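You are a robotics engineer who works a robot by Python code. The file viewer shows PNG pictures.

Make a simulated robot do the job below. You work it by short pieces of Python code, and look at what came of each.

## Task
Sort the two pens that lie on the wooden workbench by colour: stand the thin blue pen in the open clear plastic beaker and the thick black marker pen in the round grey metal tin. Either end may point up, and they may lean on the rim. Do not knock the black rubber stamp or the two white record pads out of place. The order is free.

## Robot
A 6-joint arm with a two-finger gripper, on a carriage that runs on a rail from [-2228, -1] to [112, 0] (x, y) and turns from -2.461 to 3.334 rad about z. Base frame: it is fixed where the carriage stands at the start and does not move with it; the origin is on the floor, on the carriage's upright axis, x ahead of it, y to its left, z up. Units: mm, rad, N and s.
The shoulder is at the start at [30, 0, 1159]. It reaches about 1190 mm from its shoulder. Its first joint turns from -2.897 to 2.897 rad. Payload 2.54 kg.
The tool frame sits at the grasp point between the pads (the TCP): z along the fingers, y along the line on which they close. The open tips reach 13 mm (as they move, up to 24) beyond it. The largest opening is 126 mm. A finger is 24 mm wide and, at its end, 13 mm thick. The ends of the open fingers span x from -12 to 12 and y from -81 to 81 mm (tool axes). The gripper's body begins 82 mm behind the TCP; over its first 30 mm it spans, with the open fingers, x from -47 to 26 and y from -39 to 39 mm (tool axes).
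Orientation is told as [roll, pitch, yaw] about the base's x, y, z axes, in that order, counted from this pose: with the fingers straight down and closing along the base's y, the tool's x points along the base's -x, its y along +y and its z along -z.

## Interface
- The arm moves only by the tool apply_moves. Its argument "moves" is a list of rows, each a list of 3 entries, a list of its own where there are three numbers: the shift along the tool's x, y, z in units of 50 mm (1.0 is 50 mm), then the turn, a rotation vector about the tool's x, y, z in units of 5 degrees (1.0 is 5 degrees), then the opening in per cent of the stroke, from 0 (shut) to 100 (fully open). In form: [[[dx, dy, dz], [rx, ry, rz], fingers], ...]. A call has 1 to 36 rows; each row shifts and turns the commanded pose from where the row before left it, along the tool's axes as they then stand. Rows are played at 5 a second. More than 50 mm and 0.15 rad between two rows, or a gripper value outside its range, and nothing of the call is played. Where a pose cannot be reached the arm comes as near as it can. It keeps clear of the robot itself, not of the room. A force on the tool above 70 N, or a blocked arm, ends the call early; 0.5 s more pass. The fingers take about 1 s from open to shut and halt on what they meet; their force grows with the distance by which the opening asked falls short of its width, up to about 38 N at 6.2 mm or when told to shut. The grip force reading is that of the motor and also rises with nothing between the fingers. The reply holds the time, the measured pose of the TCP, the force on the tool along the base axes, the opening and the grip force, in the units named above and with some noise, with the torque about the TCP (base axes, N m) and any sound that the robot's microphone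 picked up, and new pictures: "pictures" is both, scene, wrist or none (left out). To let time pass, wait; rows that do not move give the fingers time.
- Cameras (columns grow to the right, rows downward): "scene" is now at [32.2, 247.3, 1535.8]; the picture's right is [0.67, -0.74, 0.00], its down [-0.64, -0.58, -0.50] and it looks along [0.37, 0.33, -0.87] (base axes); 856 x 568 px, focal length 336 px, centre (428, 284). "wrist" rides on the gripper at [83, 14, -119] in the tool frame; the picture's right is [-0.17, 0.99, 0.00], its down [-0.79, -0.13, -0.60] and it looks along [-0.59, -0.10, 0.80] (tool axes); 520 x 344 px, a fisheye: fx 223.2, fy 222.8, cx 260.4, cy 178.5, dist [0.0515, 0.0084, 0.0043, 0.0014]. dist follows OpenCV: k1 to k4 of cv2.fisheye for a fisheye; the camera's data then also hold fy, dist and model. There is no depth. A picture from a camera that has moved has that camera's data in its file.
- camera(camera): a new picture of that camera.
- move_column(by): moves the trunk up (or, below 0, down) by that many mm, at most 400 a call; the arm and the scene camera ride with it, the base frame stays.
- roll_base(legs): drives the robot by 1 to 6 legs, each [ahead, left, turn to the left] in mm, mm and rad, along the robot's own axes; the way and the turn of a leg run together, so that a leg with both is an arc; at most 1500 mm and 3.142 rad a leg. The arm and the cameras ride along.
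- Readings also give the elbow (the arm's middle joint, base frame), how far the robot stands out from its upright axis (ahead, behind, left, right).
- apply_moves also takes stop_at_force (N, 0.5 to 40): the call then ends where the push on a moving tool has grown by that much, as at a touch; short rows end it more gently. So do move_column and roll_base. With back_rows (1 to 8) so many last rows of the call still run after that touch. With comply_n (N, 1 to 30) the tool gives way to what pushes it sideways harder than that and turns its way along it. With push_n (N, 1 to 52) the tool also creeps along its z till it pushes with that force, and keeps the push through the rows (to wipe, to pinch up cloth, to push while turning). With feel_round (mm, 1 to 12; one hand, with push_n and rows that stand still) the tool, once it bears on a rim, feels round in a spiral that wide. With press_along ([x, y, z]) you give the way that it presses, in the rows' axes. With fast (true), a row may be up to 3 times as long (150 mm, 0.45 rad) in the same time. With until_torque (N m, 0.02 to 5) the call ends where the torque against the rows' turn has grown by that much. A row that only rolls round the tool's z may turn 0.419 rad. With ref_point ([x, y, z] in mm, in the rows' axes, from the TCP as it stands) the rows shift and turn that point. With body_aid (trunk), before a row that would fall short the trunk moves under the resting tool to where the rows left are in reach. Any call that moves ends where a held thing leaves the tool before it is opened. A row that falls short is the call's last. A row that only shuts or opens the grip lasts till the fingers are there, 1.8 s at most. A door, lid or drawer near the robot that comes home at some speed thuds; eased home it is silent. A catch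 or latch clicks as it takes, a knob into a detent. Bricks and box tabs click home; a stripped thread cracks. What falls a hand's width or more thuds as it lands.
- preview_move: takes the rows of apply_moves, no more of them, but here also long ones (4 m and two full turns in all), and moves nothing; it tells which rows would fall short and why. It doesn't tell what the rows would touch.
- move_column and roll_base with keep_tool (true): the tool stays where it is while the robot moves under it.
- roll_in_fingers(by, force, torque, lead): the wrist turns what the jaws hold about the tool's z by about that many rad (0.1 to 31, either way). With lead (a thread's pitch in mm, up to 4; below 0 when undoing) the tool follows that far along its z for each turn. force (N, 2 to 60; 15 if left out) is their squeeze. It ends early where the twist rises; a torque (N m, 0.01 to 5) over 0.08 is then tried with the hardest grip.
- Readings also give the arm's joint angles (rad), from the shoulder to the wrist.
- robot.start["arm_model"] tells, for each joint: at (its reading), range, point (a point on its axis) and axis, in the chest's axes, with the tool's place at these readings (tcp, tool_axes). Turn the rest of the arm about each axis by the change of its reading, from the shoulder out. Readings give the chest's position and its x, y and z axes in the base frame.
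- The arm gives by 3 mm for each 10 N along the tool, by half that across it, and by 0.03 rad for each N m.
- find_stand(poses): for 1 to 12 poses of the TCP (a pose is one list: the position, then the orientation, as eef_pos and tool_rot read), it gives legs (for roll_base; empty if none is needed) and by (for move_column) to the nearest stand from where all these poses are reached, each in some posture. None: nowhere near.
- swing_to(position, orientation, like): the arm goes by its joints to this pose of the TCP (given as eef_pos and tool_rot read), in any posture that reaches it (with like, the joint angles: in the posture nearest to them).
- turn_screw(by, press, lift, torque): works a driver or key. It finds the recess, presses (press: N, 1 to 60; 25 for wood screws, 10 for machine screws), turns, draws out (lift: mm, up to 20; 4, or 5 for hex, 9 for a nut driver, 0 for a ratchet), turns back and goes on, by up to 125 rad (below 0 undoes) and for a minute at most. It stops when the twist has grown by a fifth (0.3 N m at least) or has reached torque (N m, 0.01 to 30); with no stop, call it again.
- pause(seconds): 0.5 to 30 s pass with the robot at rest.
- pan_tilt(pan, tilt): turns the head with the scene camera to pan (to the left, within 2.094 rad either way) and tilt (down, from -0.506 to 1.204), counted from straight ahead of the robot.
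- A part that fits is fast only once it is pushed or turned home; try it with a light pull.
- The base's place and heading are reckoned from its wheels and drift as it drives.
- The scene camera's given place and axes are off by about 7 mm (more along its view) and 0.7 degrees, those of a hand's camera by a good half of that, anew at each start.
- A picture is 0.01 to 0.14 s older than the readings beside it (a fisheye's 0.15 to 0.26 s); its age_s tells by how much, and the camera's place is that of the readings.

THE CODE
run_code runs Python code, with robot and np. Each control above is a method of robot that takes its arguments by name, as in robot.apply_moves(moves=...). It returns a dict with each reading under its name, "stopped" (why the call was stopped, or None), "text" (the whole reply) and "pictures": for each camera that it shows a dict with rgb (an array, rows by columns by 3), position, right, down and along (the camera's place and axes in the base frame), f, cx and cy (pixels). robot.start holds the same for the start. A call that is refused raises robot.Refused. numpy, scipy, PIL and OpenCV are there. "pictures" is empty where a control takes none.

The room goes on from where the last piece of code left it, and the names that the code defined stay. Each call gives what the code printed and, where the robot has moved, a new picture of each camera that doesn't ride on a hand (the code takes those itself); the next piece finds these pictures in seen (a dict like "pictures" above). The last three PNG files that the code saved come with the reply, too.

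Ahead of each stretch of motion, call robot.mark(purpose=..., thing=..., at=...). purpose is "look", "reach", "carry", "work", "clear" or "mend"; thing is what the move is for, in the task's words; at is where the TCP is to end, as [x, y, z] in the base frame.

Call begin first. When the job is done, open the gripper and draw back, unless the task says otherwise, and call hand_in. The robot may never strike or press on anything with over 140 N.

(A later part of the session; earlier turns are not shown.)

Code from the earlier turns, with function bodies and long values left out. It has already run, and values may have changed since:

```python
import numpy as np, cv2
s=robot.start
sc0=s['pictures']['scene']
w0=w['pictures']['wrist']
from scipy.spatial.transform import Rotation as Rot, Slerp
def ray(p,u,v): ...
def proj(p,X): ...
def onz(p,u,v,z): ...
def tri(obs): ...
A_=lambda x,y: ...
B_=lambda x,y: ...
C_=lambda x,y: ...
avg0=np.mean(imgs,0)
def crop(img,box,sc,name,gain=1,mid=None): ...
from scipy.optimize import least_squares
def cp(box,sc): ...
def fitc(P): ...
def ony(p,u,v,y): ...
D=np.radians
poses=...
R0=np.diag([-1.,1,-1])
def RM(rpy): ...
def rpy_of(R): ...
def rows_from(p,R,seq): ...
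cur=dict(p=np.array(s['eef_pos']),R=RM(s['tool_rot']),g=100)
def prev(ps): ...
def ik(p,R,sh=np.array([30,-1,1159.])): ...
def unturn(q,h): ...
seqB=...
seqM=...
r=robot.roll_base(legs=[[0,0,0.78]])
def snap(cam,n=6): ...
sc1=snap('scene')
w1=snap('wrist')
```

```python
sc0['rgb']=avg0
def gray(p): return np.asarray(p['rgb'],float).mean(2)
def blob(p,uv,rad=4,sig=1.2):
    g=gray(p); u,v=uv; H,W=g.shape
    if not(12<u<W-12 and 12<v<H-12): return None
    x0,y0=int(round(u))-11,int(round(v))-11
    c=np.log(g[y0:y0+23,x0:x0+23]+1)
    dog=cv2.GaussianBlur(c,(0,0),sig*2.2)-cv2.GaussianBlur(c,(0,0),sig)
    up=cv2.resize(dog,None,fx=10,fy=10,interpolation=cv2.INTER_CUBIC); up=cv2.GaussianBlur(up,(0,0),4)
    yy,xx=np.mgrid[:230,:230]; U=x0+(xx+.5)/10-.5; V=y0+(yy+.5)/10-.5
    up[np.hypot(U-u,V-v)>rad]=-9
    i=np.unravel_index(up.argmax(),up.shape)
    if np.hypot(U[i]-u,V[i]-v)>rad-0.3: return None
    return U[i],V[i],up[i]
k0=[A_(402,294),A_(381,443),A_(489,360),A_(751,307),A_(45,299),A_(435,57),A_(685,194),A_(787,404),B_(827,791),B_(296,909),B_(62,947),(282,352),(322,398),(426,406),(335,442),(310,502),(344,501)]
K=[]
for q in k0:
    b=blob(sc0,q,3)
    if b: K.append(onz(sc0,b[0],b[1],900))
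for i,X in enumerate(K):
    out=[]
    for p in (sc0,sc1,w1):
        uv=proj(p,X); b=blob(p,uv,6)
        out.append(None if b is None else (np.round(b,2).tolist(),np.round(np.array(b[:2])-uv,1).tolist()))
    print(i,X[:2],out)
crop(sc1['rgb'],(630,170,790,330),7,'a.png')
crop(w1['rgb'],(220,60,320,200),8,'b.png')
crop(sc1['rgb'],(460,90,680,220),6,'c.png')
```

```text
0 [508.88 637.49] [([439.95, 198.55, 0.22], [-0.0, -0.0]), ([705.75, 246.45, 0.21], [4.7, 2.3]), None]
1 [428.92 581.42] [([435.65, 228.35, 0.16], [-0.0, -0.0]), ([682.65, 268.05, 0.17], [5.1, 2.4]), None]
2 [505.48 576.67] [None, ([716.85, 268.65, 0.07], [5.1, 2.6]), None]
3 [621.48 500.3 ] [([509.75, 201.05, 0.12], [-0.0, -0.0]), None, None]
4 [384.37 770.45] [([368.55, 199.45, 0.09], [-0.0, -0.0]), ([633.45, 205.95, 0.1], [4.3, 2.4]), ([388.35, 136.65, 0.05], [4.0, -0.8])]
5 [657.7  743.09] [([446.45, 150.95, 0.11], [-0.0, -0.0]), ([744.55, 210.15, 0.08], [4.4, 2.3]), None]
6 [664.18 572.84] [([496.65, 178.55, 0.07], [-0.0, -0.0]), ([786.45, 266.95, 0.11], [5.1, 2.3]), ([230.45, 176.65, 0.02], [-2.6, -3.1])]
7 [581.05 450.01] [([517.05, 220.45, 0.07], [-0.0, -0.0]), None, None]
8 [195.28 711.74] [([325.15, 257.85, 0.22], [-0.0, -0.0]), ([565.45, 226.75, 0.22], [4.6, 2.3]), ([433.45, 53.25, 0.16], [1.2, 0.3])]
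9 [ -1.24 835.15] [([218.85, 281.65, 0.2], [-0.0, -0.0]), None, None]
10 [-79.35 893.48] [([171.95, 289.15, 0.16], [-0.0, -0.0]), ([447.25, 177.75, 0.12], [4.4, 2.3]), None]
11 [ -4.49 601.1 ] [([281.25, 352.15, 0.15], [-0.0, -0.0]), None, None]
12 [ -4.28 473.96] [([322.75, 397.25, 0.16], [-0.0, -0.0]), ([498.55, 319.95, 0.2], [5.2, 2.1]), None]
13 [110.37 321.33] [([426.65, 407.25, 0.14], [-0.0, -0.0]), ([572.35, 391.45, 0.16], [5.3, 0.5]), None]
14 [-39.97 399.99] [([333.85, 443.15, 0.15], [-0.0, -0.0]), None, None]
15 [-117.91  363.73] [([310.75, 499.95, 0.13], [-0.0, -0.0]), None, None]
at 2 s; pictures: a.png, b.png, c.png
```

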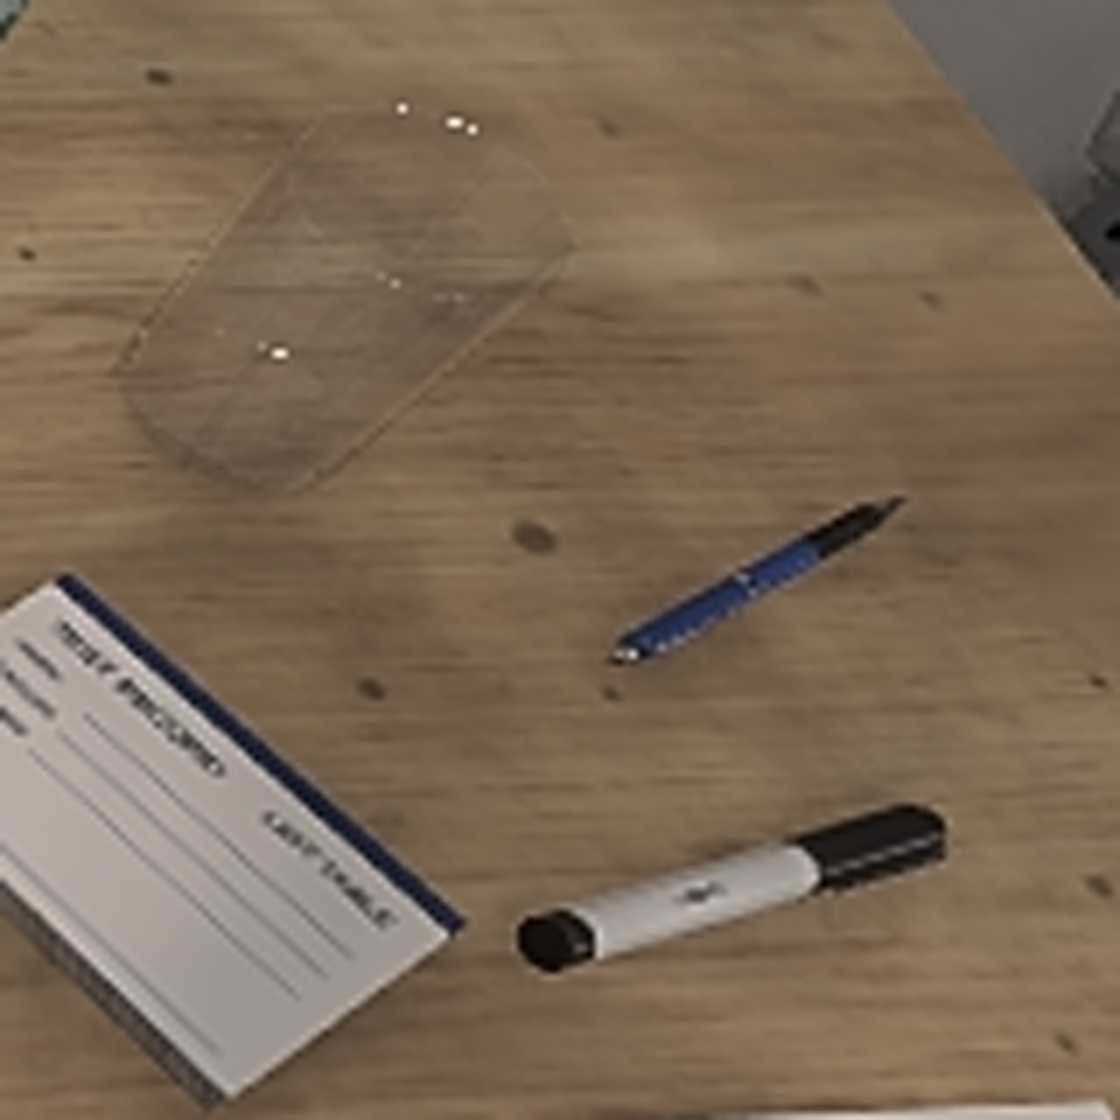

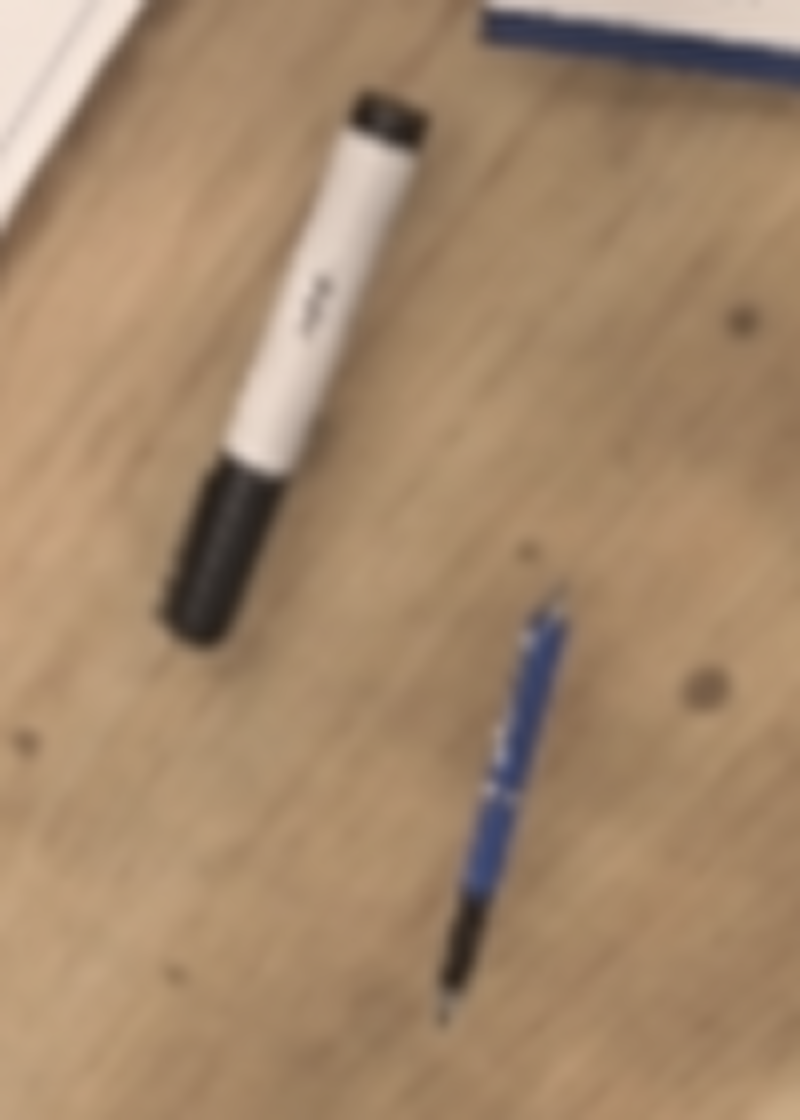

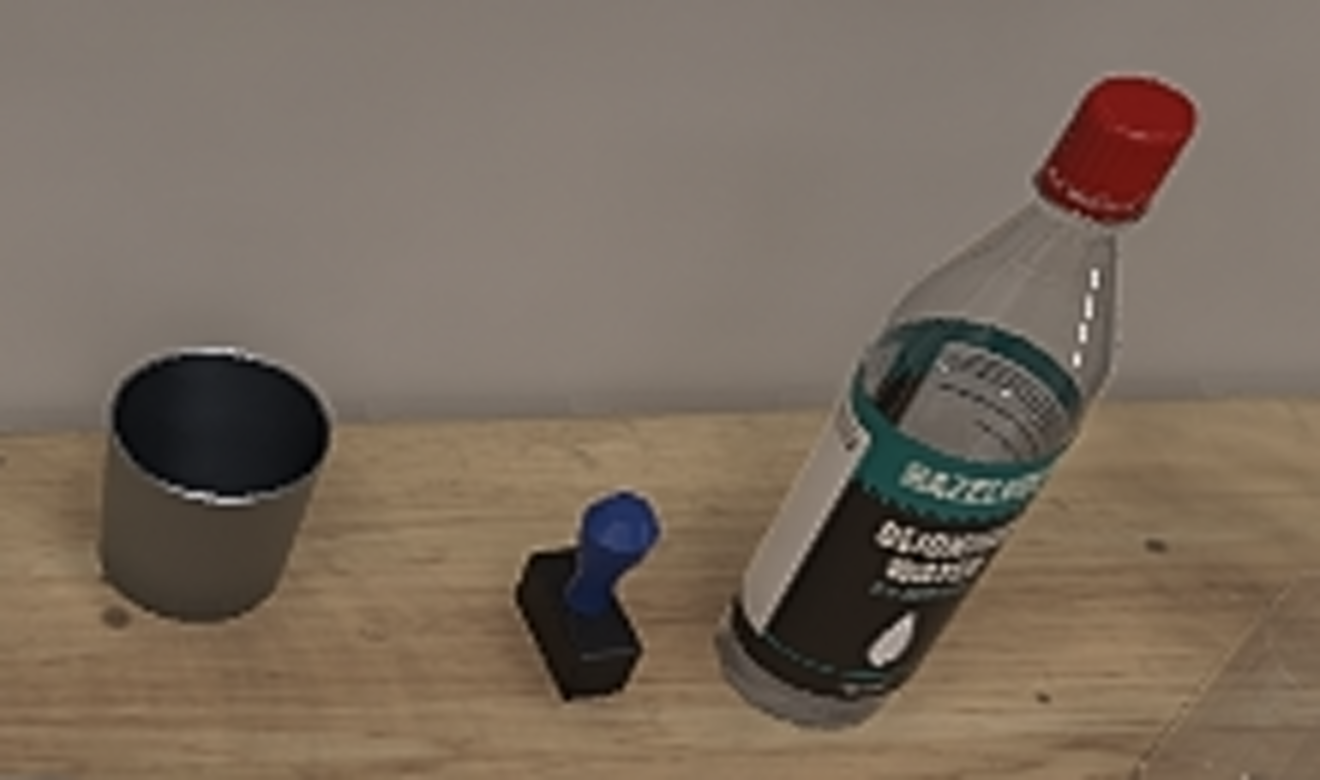

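```python
V={'sc0':(sc0,'s',0),'w0':(w0,'w',0),'sc1':(sc1,'s',1),'w1':(w1,'w',1)}
W3=cp((0,0),3); S1a=cp((630,170),7); W1b=cp((220,60),8); S1c=cp((460,90),6)
OBS={}  # name -> {view: uv}
ONT=set()
for i,X in enumerate(K):
    n='k%d'%i; OBS[n]={}; ONT.add(n)
    b=blob(sc0,proj(sc0,X),2); OBS[n]['sc0']=b[:2]
    b=blob(sc1,proj(sc1,X)+[4.9,2.2],2.0)
    if b and i not in (13,14,15): OBS[n]['sc1']=b[:2]
for i,q in {0:(925,438),1:(938,300),2:(858,386),3:(670,458),4:(1167,411),5:(901,630),6:(726,545),7:(634,377),8:(1301,160)}.items():
    b=blob(w1,W3(*q),2)
    if b: OBS['k%d'%i]['w1']=b[:2]
OBS={k:v for k,v in OBS.items() if len(v)>1}
OBS['corner']={'sc0':A_(1259,355),'w0':C_(796,229),'w1':W3(360,469)}; ONT.add('corner')
OBS['p2a']={'sc0':A_(817,430),'w0':C_(928,41),'w1':W3(610,350)}
OBS['p2b']={'sc0':A_(1010,550),'w0':C_(836,32),'w1':W3(465,268)}
OBS['p2c']={'sc0':A_(625,625),'w1':W3(739,140)}
OBS['p1a']={'sc0':A_(503,553),'sc1':S1a(468,921),'w1':W3(840,196)}
OBS['p1b']={'sc0':A_(185,493),'sc1':S1a(67,572),'w1':W3(1088,236)}
OBS['p1c']={'sc0':A_(459,753),'sc1':S1a(231,1099),'w1':W3(864,5)}
OBS['btip']={'sc0':A_(548,150),'sc1':S1a(906,498),'w1':W1b(441,1028)}
OBS['bend']={'sc0':A_(477,346),'sc1':S1a(608,660),'w1':W1b(563,582)}
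OBS['bgrip']={'sc0':cp((440,160),11)(277,250),'sc1':S1a(815,546),'w1':W1b(478,893)}
OBS['stampknob']={'sc0':B_(638,595),'sc1':S1c(620,528),'w1':W3(1436,278)}
def corr(p,e,base=None):
    q=dict(p); M=np.stack([p['right'],p['down'],p['along']],1)
    U,_,Vt=np.linalg.svd(M); M=U@Vt
    pos=p['position']+M@e[:3]; M=M@Rot.from_rotvec(e[3:6]).as_matrix()
    if base is not None:
        Z=Rot.from_euler('z',base[2]).as_matrix(); pos=Z@pos+[base[0],base[1],0]; M=Z@M
    q.update(position=pos,right=M[:,0],down=M[:,1],along=M[:,2]); return q
def BA(zprior=None,verbose=True):
    names=list(OBS); vs=list(V)
    X0=np.array([tri([(V[v][0],*uv) for v,uv in OBS[n].items()])[0] for n in names])
    def cams(x):
        return {v:corr(V[v][0],(x[0:6] if V[v][1]=='s' else x[6:12])+x[16+6*i:22+6*i],x[12:15] if V[v][2]==0 else None) for i,v in enumerate(vs)}
    o=16+6*len(vs)
    def res(x):
        C=cams(x); X=x[o:].reshape(-1,3); r=[]
        for n,P in zip(names,X):
            sg=0.25 if n.startswith('k') else 0.6
            for v,uv in OBS[n].items(): r+=list((proj(C[v],P)-uv)/sg)
            if n in ONT: r.append((P[2]-x[15])/0.2)
        r+=list(x[0:6]/[4,4,7,.008,.008,.008])+list(x[6:12]/[2.2,2.2,4,.0045,.0045,.0045])+list(x[12:15]/[3,3,.01])
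        for i in range(len(vs)): r+=list(x[16+6*i:22+6*i]/[.4,.4,.4,.0012,.0012,.0012])
        if zprior: r.append((x[15]-zprior[0])/zprior[1])
        return np.array(r)
    x0=np.r_[np.zeros(15),900,np.zeros(6*len(vs)),X0.ravel()]
    so=least_squares(res,x0,x_scale='jac',loss='soft_l1')
    x=so.x; cov=np.linalg.pinv(so.jac.T@so.jac,hermitian=True); sd=np.sqrt(np.diag(cov))
    if verbose:
        print('rms',np.sqrt(np.mean(so.fun**2)),'max',np.abs(so.fun).max())
        print('scene',x[:3],np.degrees(x[3:6]),'wrist',x[6:9],np.degrees(x[9:12]),'sd',sd[6:9],'base',x[12:14],np.degrees(x[14]),'ZT',x[15],sd[15])
    return cams(x),dict(zip(names,x[o:].reshape(-1,3))),x
C,P,xb=BA()
for n in P: print(n,P[n],{v:np.round(proj(C[v],P[n])-uv,1).tolist() for v,uv in OBS[n].items()})
```

```text
rms 0.6463382658938248 max 4.927868114558768
scene [-4.65 -0.17 14.1 ] [ 0.14 -0.23 -1.01] wrist [-0.81  0.3  -1.38] [ 0.28 -0.01  0.08] sd [2.17 2.14 4.27] base [-0.1   1.36] 0.1419403054192935 ZT 895.2526067165437 5.811559608064549
k0 [502.59 650.04 895.25] {'sc0': [-0.0, -0.0], 'sc1': [0.0, -0.0], 'w1': [-0.0, -0.0]}
k1 [424.36 592.69 895.26] {'sc0': [0.1, 0.0], 'sc1': [-0.1, -0.0], 'w1': [-0.0, 0.0]}
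k2 [500.46 589.4  895.25] {'sc0': [0.1, 0.1], 'sc1': [-0.0, -0.1], 'w1': [-0.0, -0.0]}
k3 [617.76 516.58 895.25] {'sc0': [0.0, -0.0], 'sc1': [0.0, 0.0], 'w1': [0.0, -0.0]}
k4 [376.19 778.32 895.26] {'sc0': [0.0, 0.0], 'sc1': [-0.0, -0.0], 'w1': [-0.0, 0.0]}
k5 [648.89 757.77 895.25] {'sc0': [0.0, -0.1], 'sc1': [0.0, -0.0], 'w1': [0.0, -0.1]}
k6 [658.92 589.43 895.24] {'sc0': [0.0, -0.1], 'sc1': [0.1, 0.0], 'w1': [0.1, -0.1]}
k7 [578.39 465.81 895.25] {'sc0': [0.0, 0.0], 'sc1': [-0.0, -0.0], 'w1': [0.0, 0.0]}
k8 [190.   716.21 895.28] {'sc0': [0.0, 0.1], 'sc1': [-0.1, 0.0], 'w1': [-0.0, 0.1]}
k9 [ -6.26 833.27 895.24] {'sc0': [-0.1, 0.1], 'sc1': [0.1, -0.0]}
k10 [-83.97 888.81 895.25] {'sc0': [-0.0, -0.0], 'sc1': [0.0, 0.0]}
k11 [ -4.72 602.84 895.27] {'sc0': [0.2, -0.1], 'sc1': [-0.5, -0.1]}
k12 [ -2.8  478.06 895.25] {'sc0': [-0.1, -0.0], 'sc1': [0.1, 0.1]}
corner [765.93 313.45 895.23] {'sc0': [0.3, 0.2], 'w0': [3.0, -0.0], 'w1': [-0.4, 0.0]}
p2a [569.85 444.41 900.45] {'sc0': [-0.2, 0.2], 'w0': [-0.1, -0.4], 'w1': [-0.2, 0.9]}
p2b [571.45 336.23 896.52] {'sc0': [0.2, 2.3], 'w0': [0.6, 0.3], 'w1': [0.0, -0.1]}
p2c [416.7  440.66 905.74] {'sc0': [-0.2, -0.0], 'w1': [-0.1, -0.0]}
p1a [409.7  504.41 906.11] {'sc0': [0.1, -0.1], 'sc1': [-0.0, 0.1], 'w1': [0.1, 0.0]}
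p1b [334.07 633.   906.5 ] {'sc0': [-0.2, -0.1], 'sc1': [-0.0, -0.1], 'w1': [-0.3, -0.1]}
p1c [318.51 451.2  905.55] {'sc0': [0.0, -0.1], 'sc1': [-0.1, -0.2], 'w1': [-0.2, -0.1]}
btip [626.58 658.33 902.55] {'sc0': [-0.2, 0.3], 'sc1': [0.1, -0.2], 'w1': [-0.1, 0.1]}
bend [500.38 598.83 899.6 ] {'sc0': [-0.2, -0.5], 'sc1': [-0.1, 0.0], 'w1': [-0.3, -0.2]}
bgrip [581.82 636.43 905.64] {'sc0': [-0.1, -0.4], 'sc1': [-0.0, 0.3], 'w1': [0.0, -0.1]}
stampknob [181.48 808.98 962.22] {'sc0': [0.0, -0.2], 'sc1': [-0.1, 0.3], 'w1': [0.1, 0.1]}
at 2 s; pictures: none, as the robot has not moved
```

```python
from scipy.interpolate import PchipInterpolator, CubicSpline
def upd(r):
    cur['p']=np.array(r['eef_pos'],float); cur['R']=RM(r['tool_rot']); cur['r']=r
upd(r)
def path(wps,vmax=40,wmax=0.125,nmin=2,ramp=0.3):
    """wps: [x,y,z,roll,pitch,yaw,grip]; smooth path from the current pose, trapezoid speed"""
    Q=np.array([[*cur['p'],*rpy_of(cur['R']),cur['g']]]+[list(w) for w in wps],float)
    def cost(a,b): return max(np.linalg.norm(a[:3]-b[:3])/vmax,Rot.from_matrix(RM(a[3:6]).T@RM(b[3:6])).magnitude()/wmax,1e-4)
    t=np.r_[0,np.cumsum([cost(Q[i],Q[i+1]) for i in range(len(Q)-1)])]
    F=PchipInterpolator(t,Q,axis=0); tt=np.linspace(0,t[-1],300); S=F(tt)
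    c=np.r_[0,np.cumsum([cost(S[i],S[i+1]) for i in range(299)])]
    L=c[-1]; n=max(nmin,int(np.ceil(min(L/(1-ramp),L+2.5)))); rp=min(ramp,2.5/n)
    u=np.linspace(0,1,1001); v=np.minimum(1,np.minimum(u,1-u)/rp); sI=np.r_[0,np.cumsum((v[1:]+v[:-1])/2)]; sI/=sI[-1]
    return F(np.interp(np.interp(np.arange(1,n+1)/n,u,sI)*L,c,tt))
def rows_of(S): return rows_from(cur['p'],cur['R'],[(q[:3],RM(q[3:6]),float(np.clip(q[6],0,100))) for q in S])
def brief(r): print({k:r.get(k) for k in ('stopped','time','eef_pos','contact_force','torque','grip_width','gripper_force','sound')},np.degrees(r['tool_rot']))
def play(S,**kw):
    rows=rows_of(S); t=robot.preview_move(moves=rows)['text']
    if 'every row is in reach' not in t: print('NOT PLAYED',t); return None
    r=robot.apply_moves(moves=rows,**kw); upd(r); cur['g']=float(S[-1][6]); print(len(rows),'rows'); print(r['text']); return r
robot.mark(purpose='reach',thing='thin blue pen',at=[596,644,985])
S=path([[596,644,985,0,D(8),D(25.3),32]])
r=play(S)
w2=snap('wrist'); sc2=snap('scene')
crop(w2['rgb'],(0,0,520,344),3,'a.png')
crop(sc2['rgb'],(680,140,856,320),6,'b.png')
```

```text
10 rows
time: 4.8
eef_pos: [594.5, 643.8, 985.0]
tool_rot: [0.002, 0.14, 0.443]
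contact_force: [0.4, 0.7, 0.1]
torque: [0.01, -0.01, -0.01]
grip_width: 39.1
gripper_force: 0.1
joint angles: [-0.024, 1.077, 0.0, 1.946, 0.052, 1.702, 0.372]
elbow: [289.3, 307.0, 1370.2]
joints allow a turn about the tool's z of: [2.618, -3.316]
trunk travel left (down, up): [-379.0, 111.0]
robot x, y, heading: [2.6, 0.1, 0.786]
stands out: [951.0, 1828.0, 1833.0, 334.0]
chest position: [0.1, -1.0, 1159.0]
chest axes: [[0.7058, 0.7084, 0.0], [-0.7084, 0.7058, 0.0], [0.0, 0.0, 1.0]]
head pan, tilt: [0.735, 1.051]
at 5 s; pictures: scene, a.png, b.png
```

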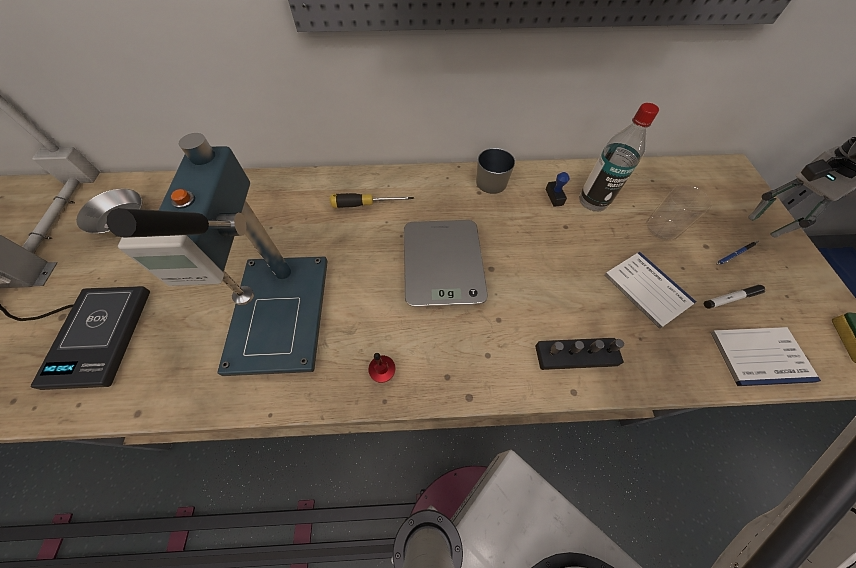

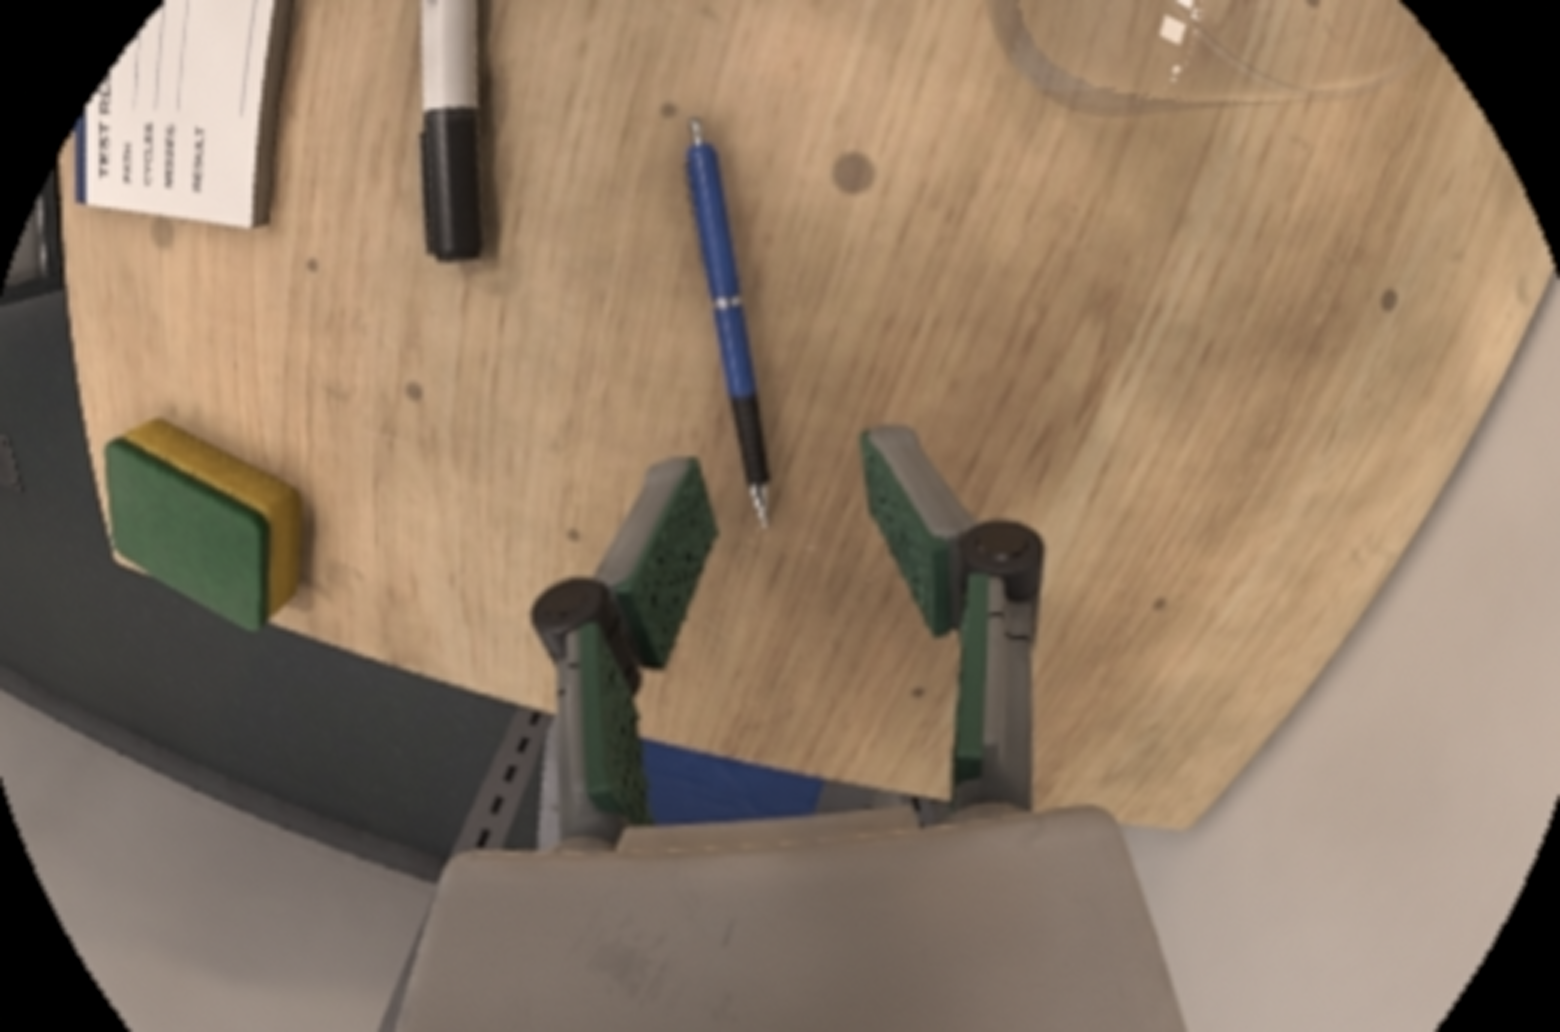

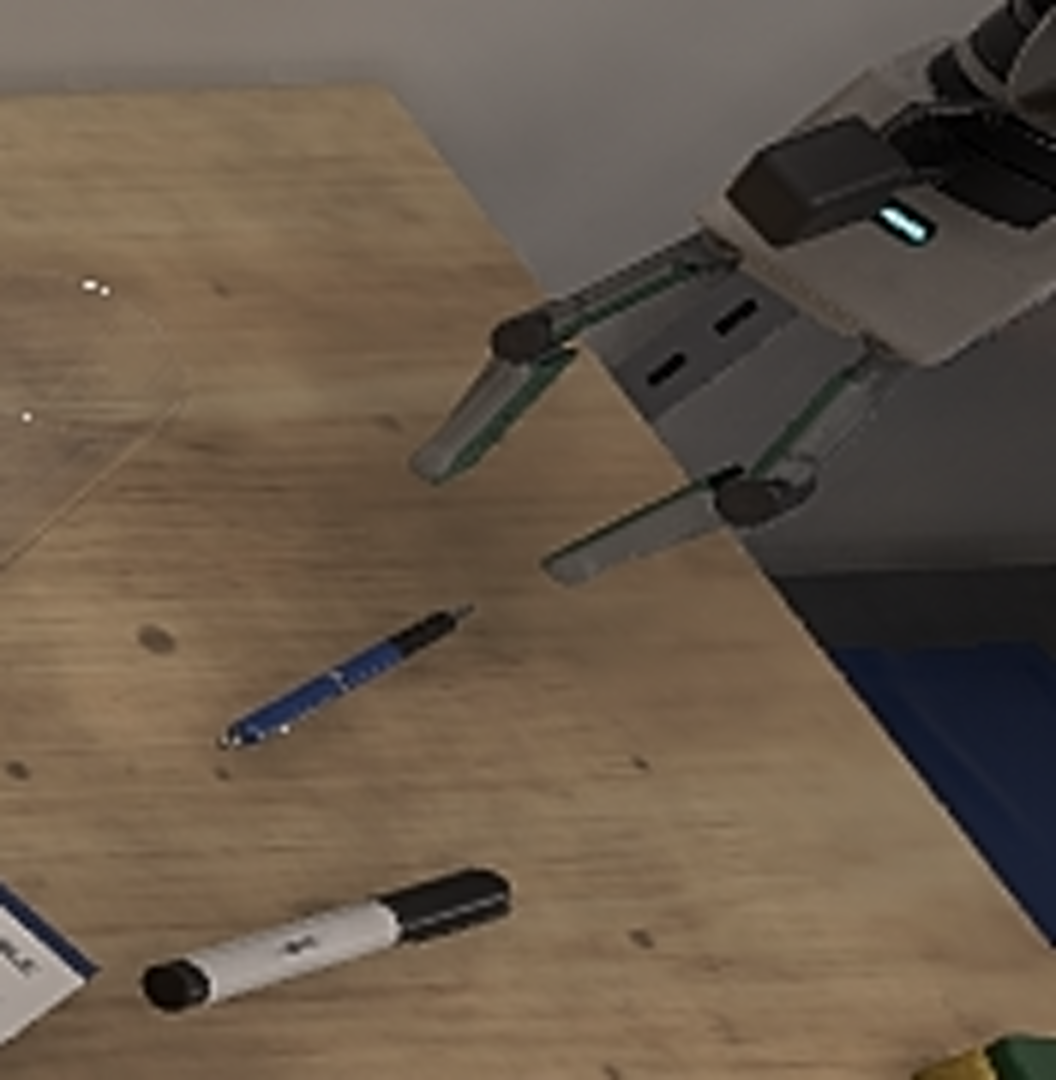

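```python
V['w2']=(w2,'w',1)
T={'w2':(cur['p'].copy(),cur['R'].copy())}
for i,(q,sg) in {0:((853,172),4),2:((669,109),2),3:((414,391),2),5:((1160,604),1.5),6:((573,535),1.5),7:((312,265),1.5)}.items():
    print(i,proj(corr(w2,xb[6:12]),P['k%d'%i])*3+1,q)
for q in [(1389,299),(1160,604),(918,692),(1313,2)]:
    X=onz(corr(w2,xb[6:12]),*W3(*q),895); print(q,X,proj(C['w1'],X)*3+1,proj(C['sc0'],X),proj(C['sc1'],X))
```

```text
0 [889.66 141.86] (853, 172)
2 [701.35  82.36] (669, 109)
3 [436.2  378.85] (414, 391)
5 [1018.31  605.43] (1160, 604)
6 [604.43 523.46] (573, 535)
7 [327.62 251.11] (312, 265)
(1389, 299) [474.23 857.68 895.  ] [1128.56  549.99] [376.1  165.16] [660.17 182.64]
(1160, 604) [631.18 822.5  895.  ] [968.41 647.16] [425.35 143.48] [725.25 191.34]
(918, 692) [703.63 734.74 895.  ] [839.56 655.53] [465.37 145.38] [771.06 216.85]
(1313, 2) [393.93 773.44 895.  ] [1144.93  424.22] [375.12 196.79] [641.03 207.35]
at 5 s; pictures: none, as the robot has not moved
```

```python
w2b=snap('wrist'); sc2b=snap('scene')
print({k:v for k,v in w2.items() if k!='rgb'});print({k:v for k,v in w2b.items() if k!='rgb'})
for q,sg in [((853,172),4),((669,109),2),((414,391),2),((573,535),1.5),((312,265),1.5)]:
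    a=blob(w2,W3(*q),4,sg); b=blob(w2b,W3(*q),4,sg); print(a,b,onz(w2,*a[:2],895),onz(w2,*a[:2],880))
for n in ('k0','k2','k3','k6','k7'):
    print(n,onz(w1,*OBS[n]['w1'],895),onz(sc0,*OBS[n]['sc0'],895),onz(sc1,*OBS[n]['sc1'],895),OBS[n]['sc1'],blob(sc2b,OBS[n]['sc1'],3))
for p,(tp,R) in ((w2,T['w2']),(w1,(np.array([454.2,499.4,1175.2]),RM([-0.002,0.001,0.786]))),(w0,(np.array(s['eef_pos']),RM(s['tool_rot'])))):
    print(R.T@(p['position']-tp),R.T@p['right']*100,R.T@p['along']*100)
```

```text
{'position': array([ 529.2,  628.4, 1114.8]), 'right': array([-0.27,  0.96, -0.02]), 'down': array([0.84, 0.25, 0.48]), 'along': array([ 0.47,  0.11, -0.88]), 'f': 223.2, 'cx': 260.4, 'cy': 178.5, 'fy': 222.8, 'dist': array([0.05, 0.01, 0.  , 0.  ]), 'model': 'fisheye', 'age_s': 0.254}
{'position': array([ 529.2,  628.4, 1114.8]), 'right': array([-0.27,  0.96, -0.02]), 'down': array([0.84, 0.25, 0.48]), 'along': array([ 0.47,  0.11, -0.88]), 'f': 223.2, 'cx': 260.4, 'cy': 178.5, 'fy': 222.8, 'dist': array([0.05, 0.01, 0.  , 0.  ]), 'model': 'fisheye', 'age_s': 0.254}
(np.float64(283.85), np.float64(57.25), np.float64(0.13206141516383033)) (np.float64(283.85), np.float64(57.35), np.float64(0.13239605842414076)) [516.75 642.89 895.  ] [515.9  643.87 880.  ]
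(np.float64(222.45), np.float64(36.45), np.float64(0.09835313803643442)) (np.float64(222.45), np.float64(36.45), np.float64(0.09858262721595716)) [512.71 582.93 895.  ] [511.59 579.83 880.  ]
(np.float64(137.75), np.float64(130.25), np.float64(0.12074204211229413)) (np.float64(137.75), np.float64(130.25), np.float64(0.12104538645331803)) [625.89 509.26 895.  ] [632.49 501.13 880.  ]
(np.float64(190.75), np.float64(177.85), np.float64(0.10541807103919326)) (np.float64(190.75), np.float64(177.85), np.float64(0.10547290380281144)) [668.26 579.33 895.  ] [677.75 575.98 880.  ]
(np.float64(103.65), np.float64(87.95), np.float64(0.10097634989956712)) (np.float64(103.65), np.float64(87.95), np.float64(0.10167723862130454)) [585.73 460.77 895.  ] [589.59 449.33 880.  ]
k0 [503.61 652.81 895.  ] [512.63 640.56 895.  ] [521.99 633.93 895.  ] (np.float64(705.75), np.float64(246.45)) (np.float64(705.45), np.float64(246.25), np.float64(0.20974986246165692))
k2 [501.54 592.03 895.  ] [509.2  579.26 895.  ] [518.73 572.28 895.  ] (np.float64(716.85), np.float64(268.65)) (np.float64(716.65), np.float64(268.55), np.float64(0.06613878544753074))
k3 [619.15 519.4  895.  ] [626.12 502.29 895.  ] [635.97 496.45 895.  ] (np.float64(786.75), np.float64(296.15)) (np.float64(786.55), np.float64(295.95), np.float64(0.15749715310152956))
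k6 [660.67 592.56 895.  ] [669.15 575.4  895.  ] [678.49 569.18 895.  ] (np.float64(786.45), np.float64(266.95)) (np.float64(786.35), np.float64(266.85), np.float64(0.09958675512687307))
k7 [579.65 468.54 895.  ] [585.37 451.6  895.  ] [595.42 445.8  895.  ] (np.float64(781.85), np.float64(318.55)) (np.float64(781.65), np.float64(318.35), np.float64(0.09160072660081599))
[  83.07   14.32 -119.35] [-16.64  98.61  -0.14] [-58.85  -9.81  80.26]
[  83.97   13.95 -119.64] [-16.54  98.63   0.13] [-59.06 -10.    80.07]
[  85.33   15.01 -118.61] [-16.46  98.64  -0.03] [-59.05  -9.83  80.1 ]
at 5 s; pictures: none, as the robot has not moved
```

```python
r=robot.pause(seconds=0.5); upd(r); brief(r)
w2c=snap('wrist'); sc2=snap('scene')
for q,sg in [((853,172),4),((669,109),2),((414,391),2),((573,535),1.5),((312,265),1.5)]:
    a=blob(w2,W3(*q),4,sg); b=blob(w2c,W3(*q),6,sg); print(np.round(a,2),np.round(b,2),onz(w2c,*b[:2],895))
print(w2c['position'])
crop(w2c['rgb'],(160,110,370,290),7,'a.png')
crop(w2c['rgb'],(120,0,300,190),7,'b.png')
crop(sc2['rgb'],(730,160,840,260),11,'c.png')
```

```text
{'stopped': None, 'time': 5.3, 'eef_pos': [594.5, 643.8, 984.9], 'contact_force': [0.1, -0.1, 0.4], 'torque': [0.03, 0.01, -0.01], 'grip_width': 39.1, 'gripper_force': 0.1, 'sound': None} [ 0.17  7.91 25.38]
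[283.85  57.25   0.13] [282.15  54.25   0.11] [514.61 640.73 895.  ]
[222.45  36.45   0.1 ] [219.05  33.25   0.1 ] [510.56 579.32 895.  ]
[137.75 130.25   0.12] [134.35 129.75   0.12] [626.21 505.16 895.  ]
[190.75 177.85   0.11] [188.45 177.65   0.11] [668.81 576.76 895.  ]
[103.65  87.95   0.1 ] [99.55 87.45  0.1 ] [585.96 455.41 895.  ]
[ 529.   628.2 1114.6]
at 5 s; pictures: scene, a.png, b.png, c.png
```

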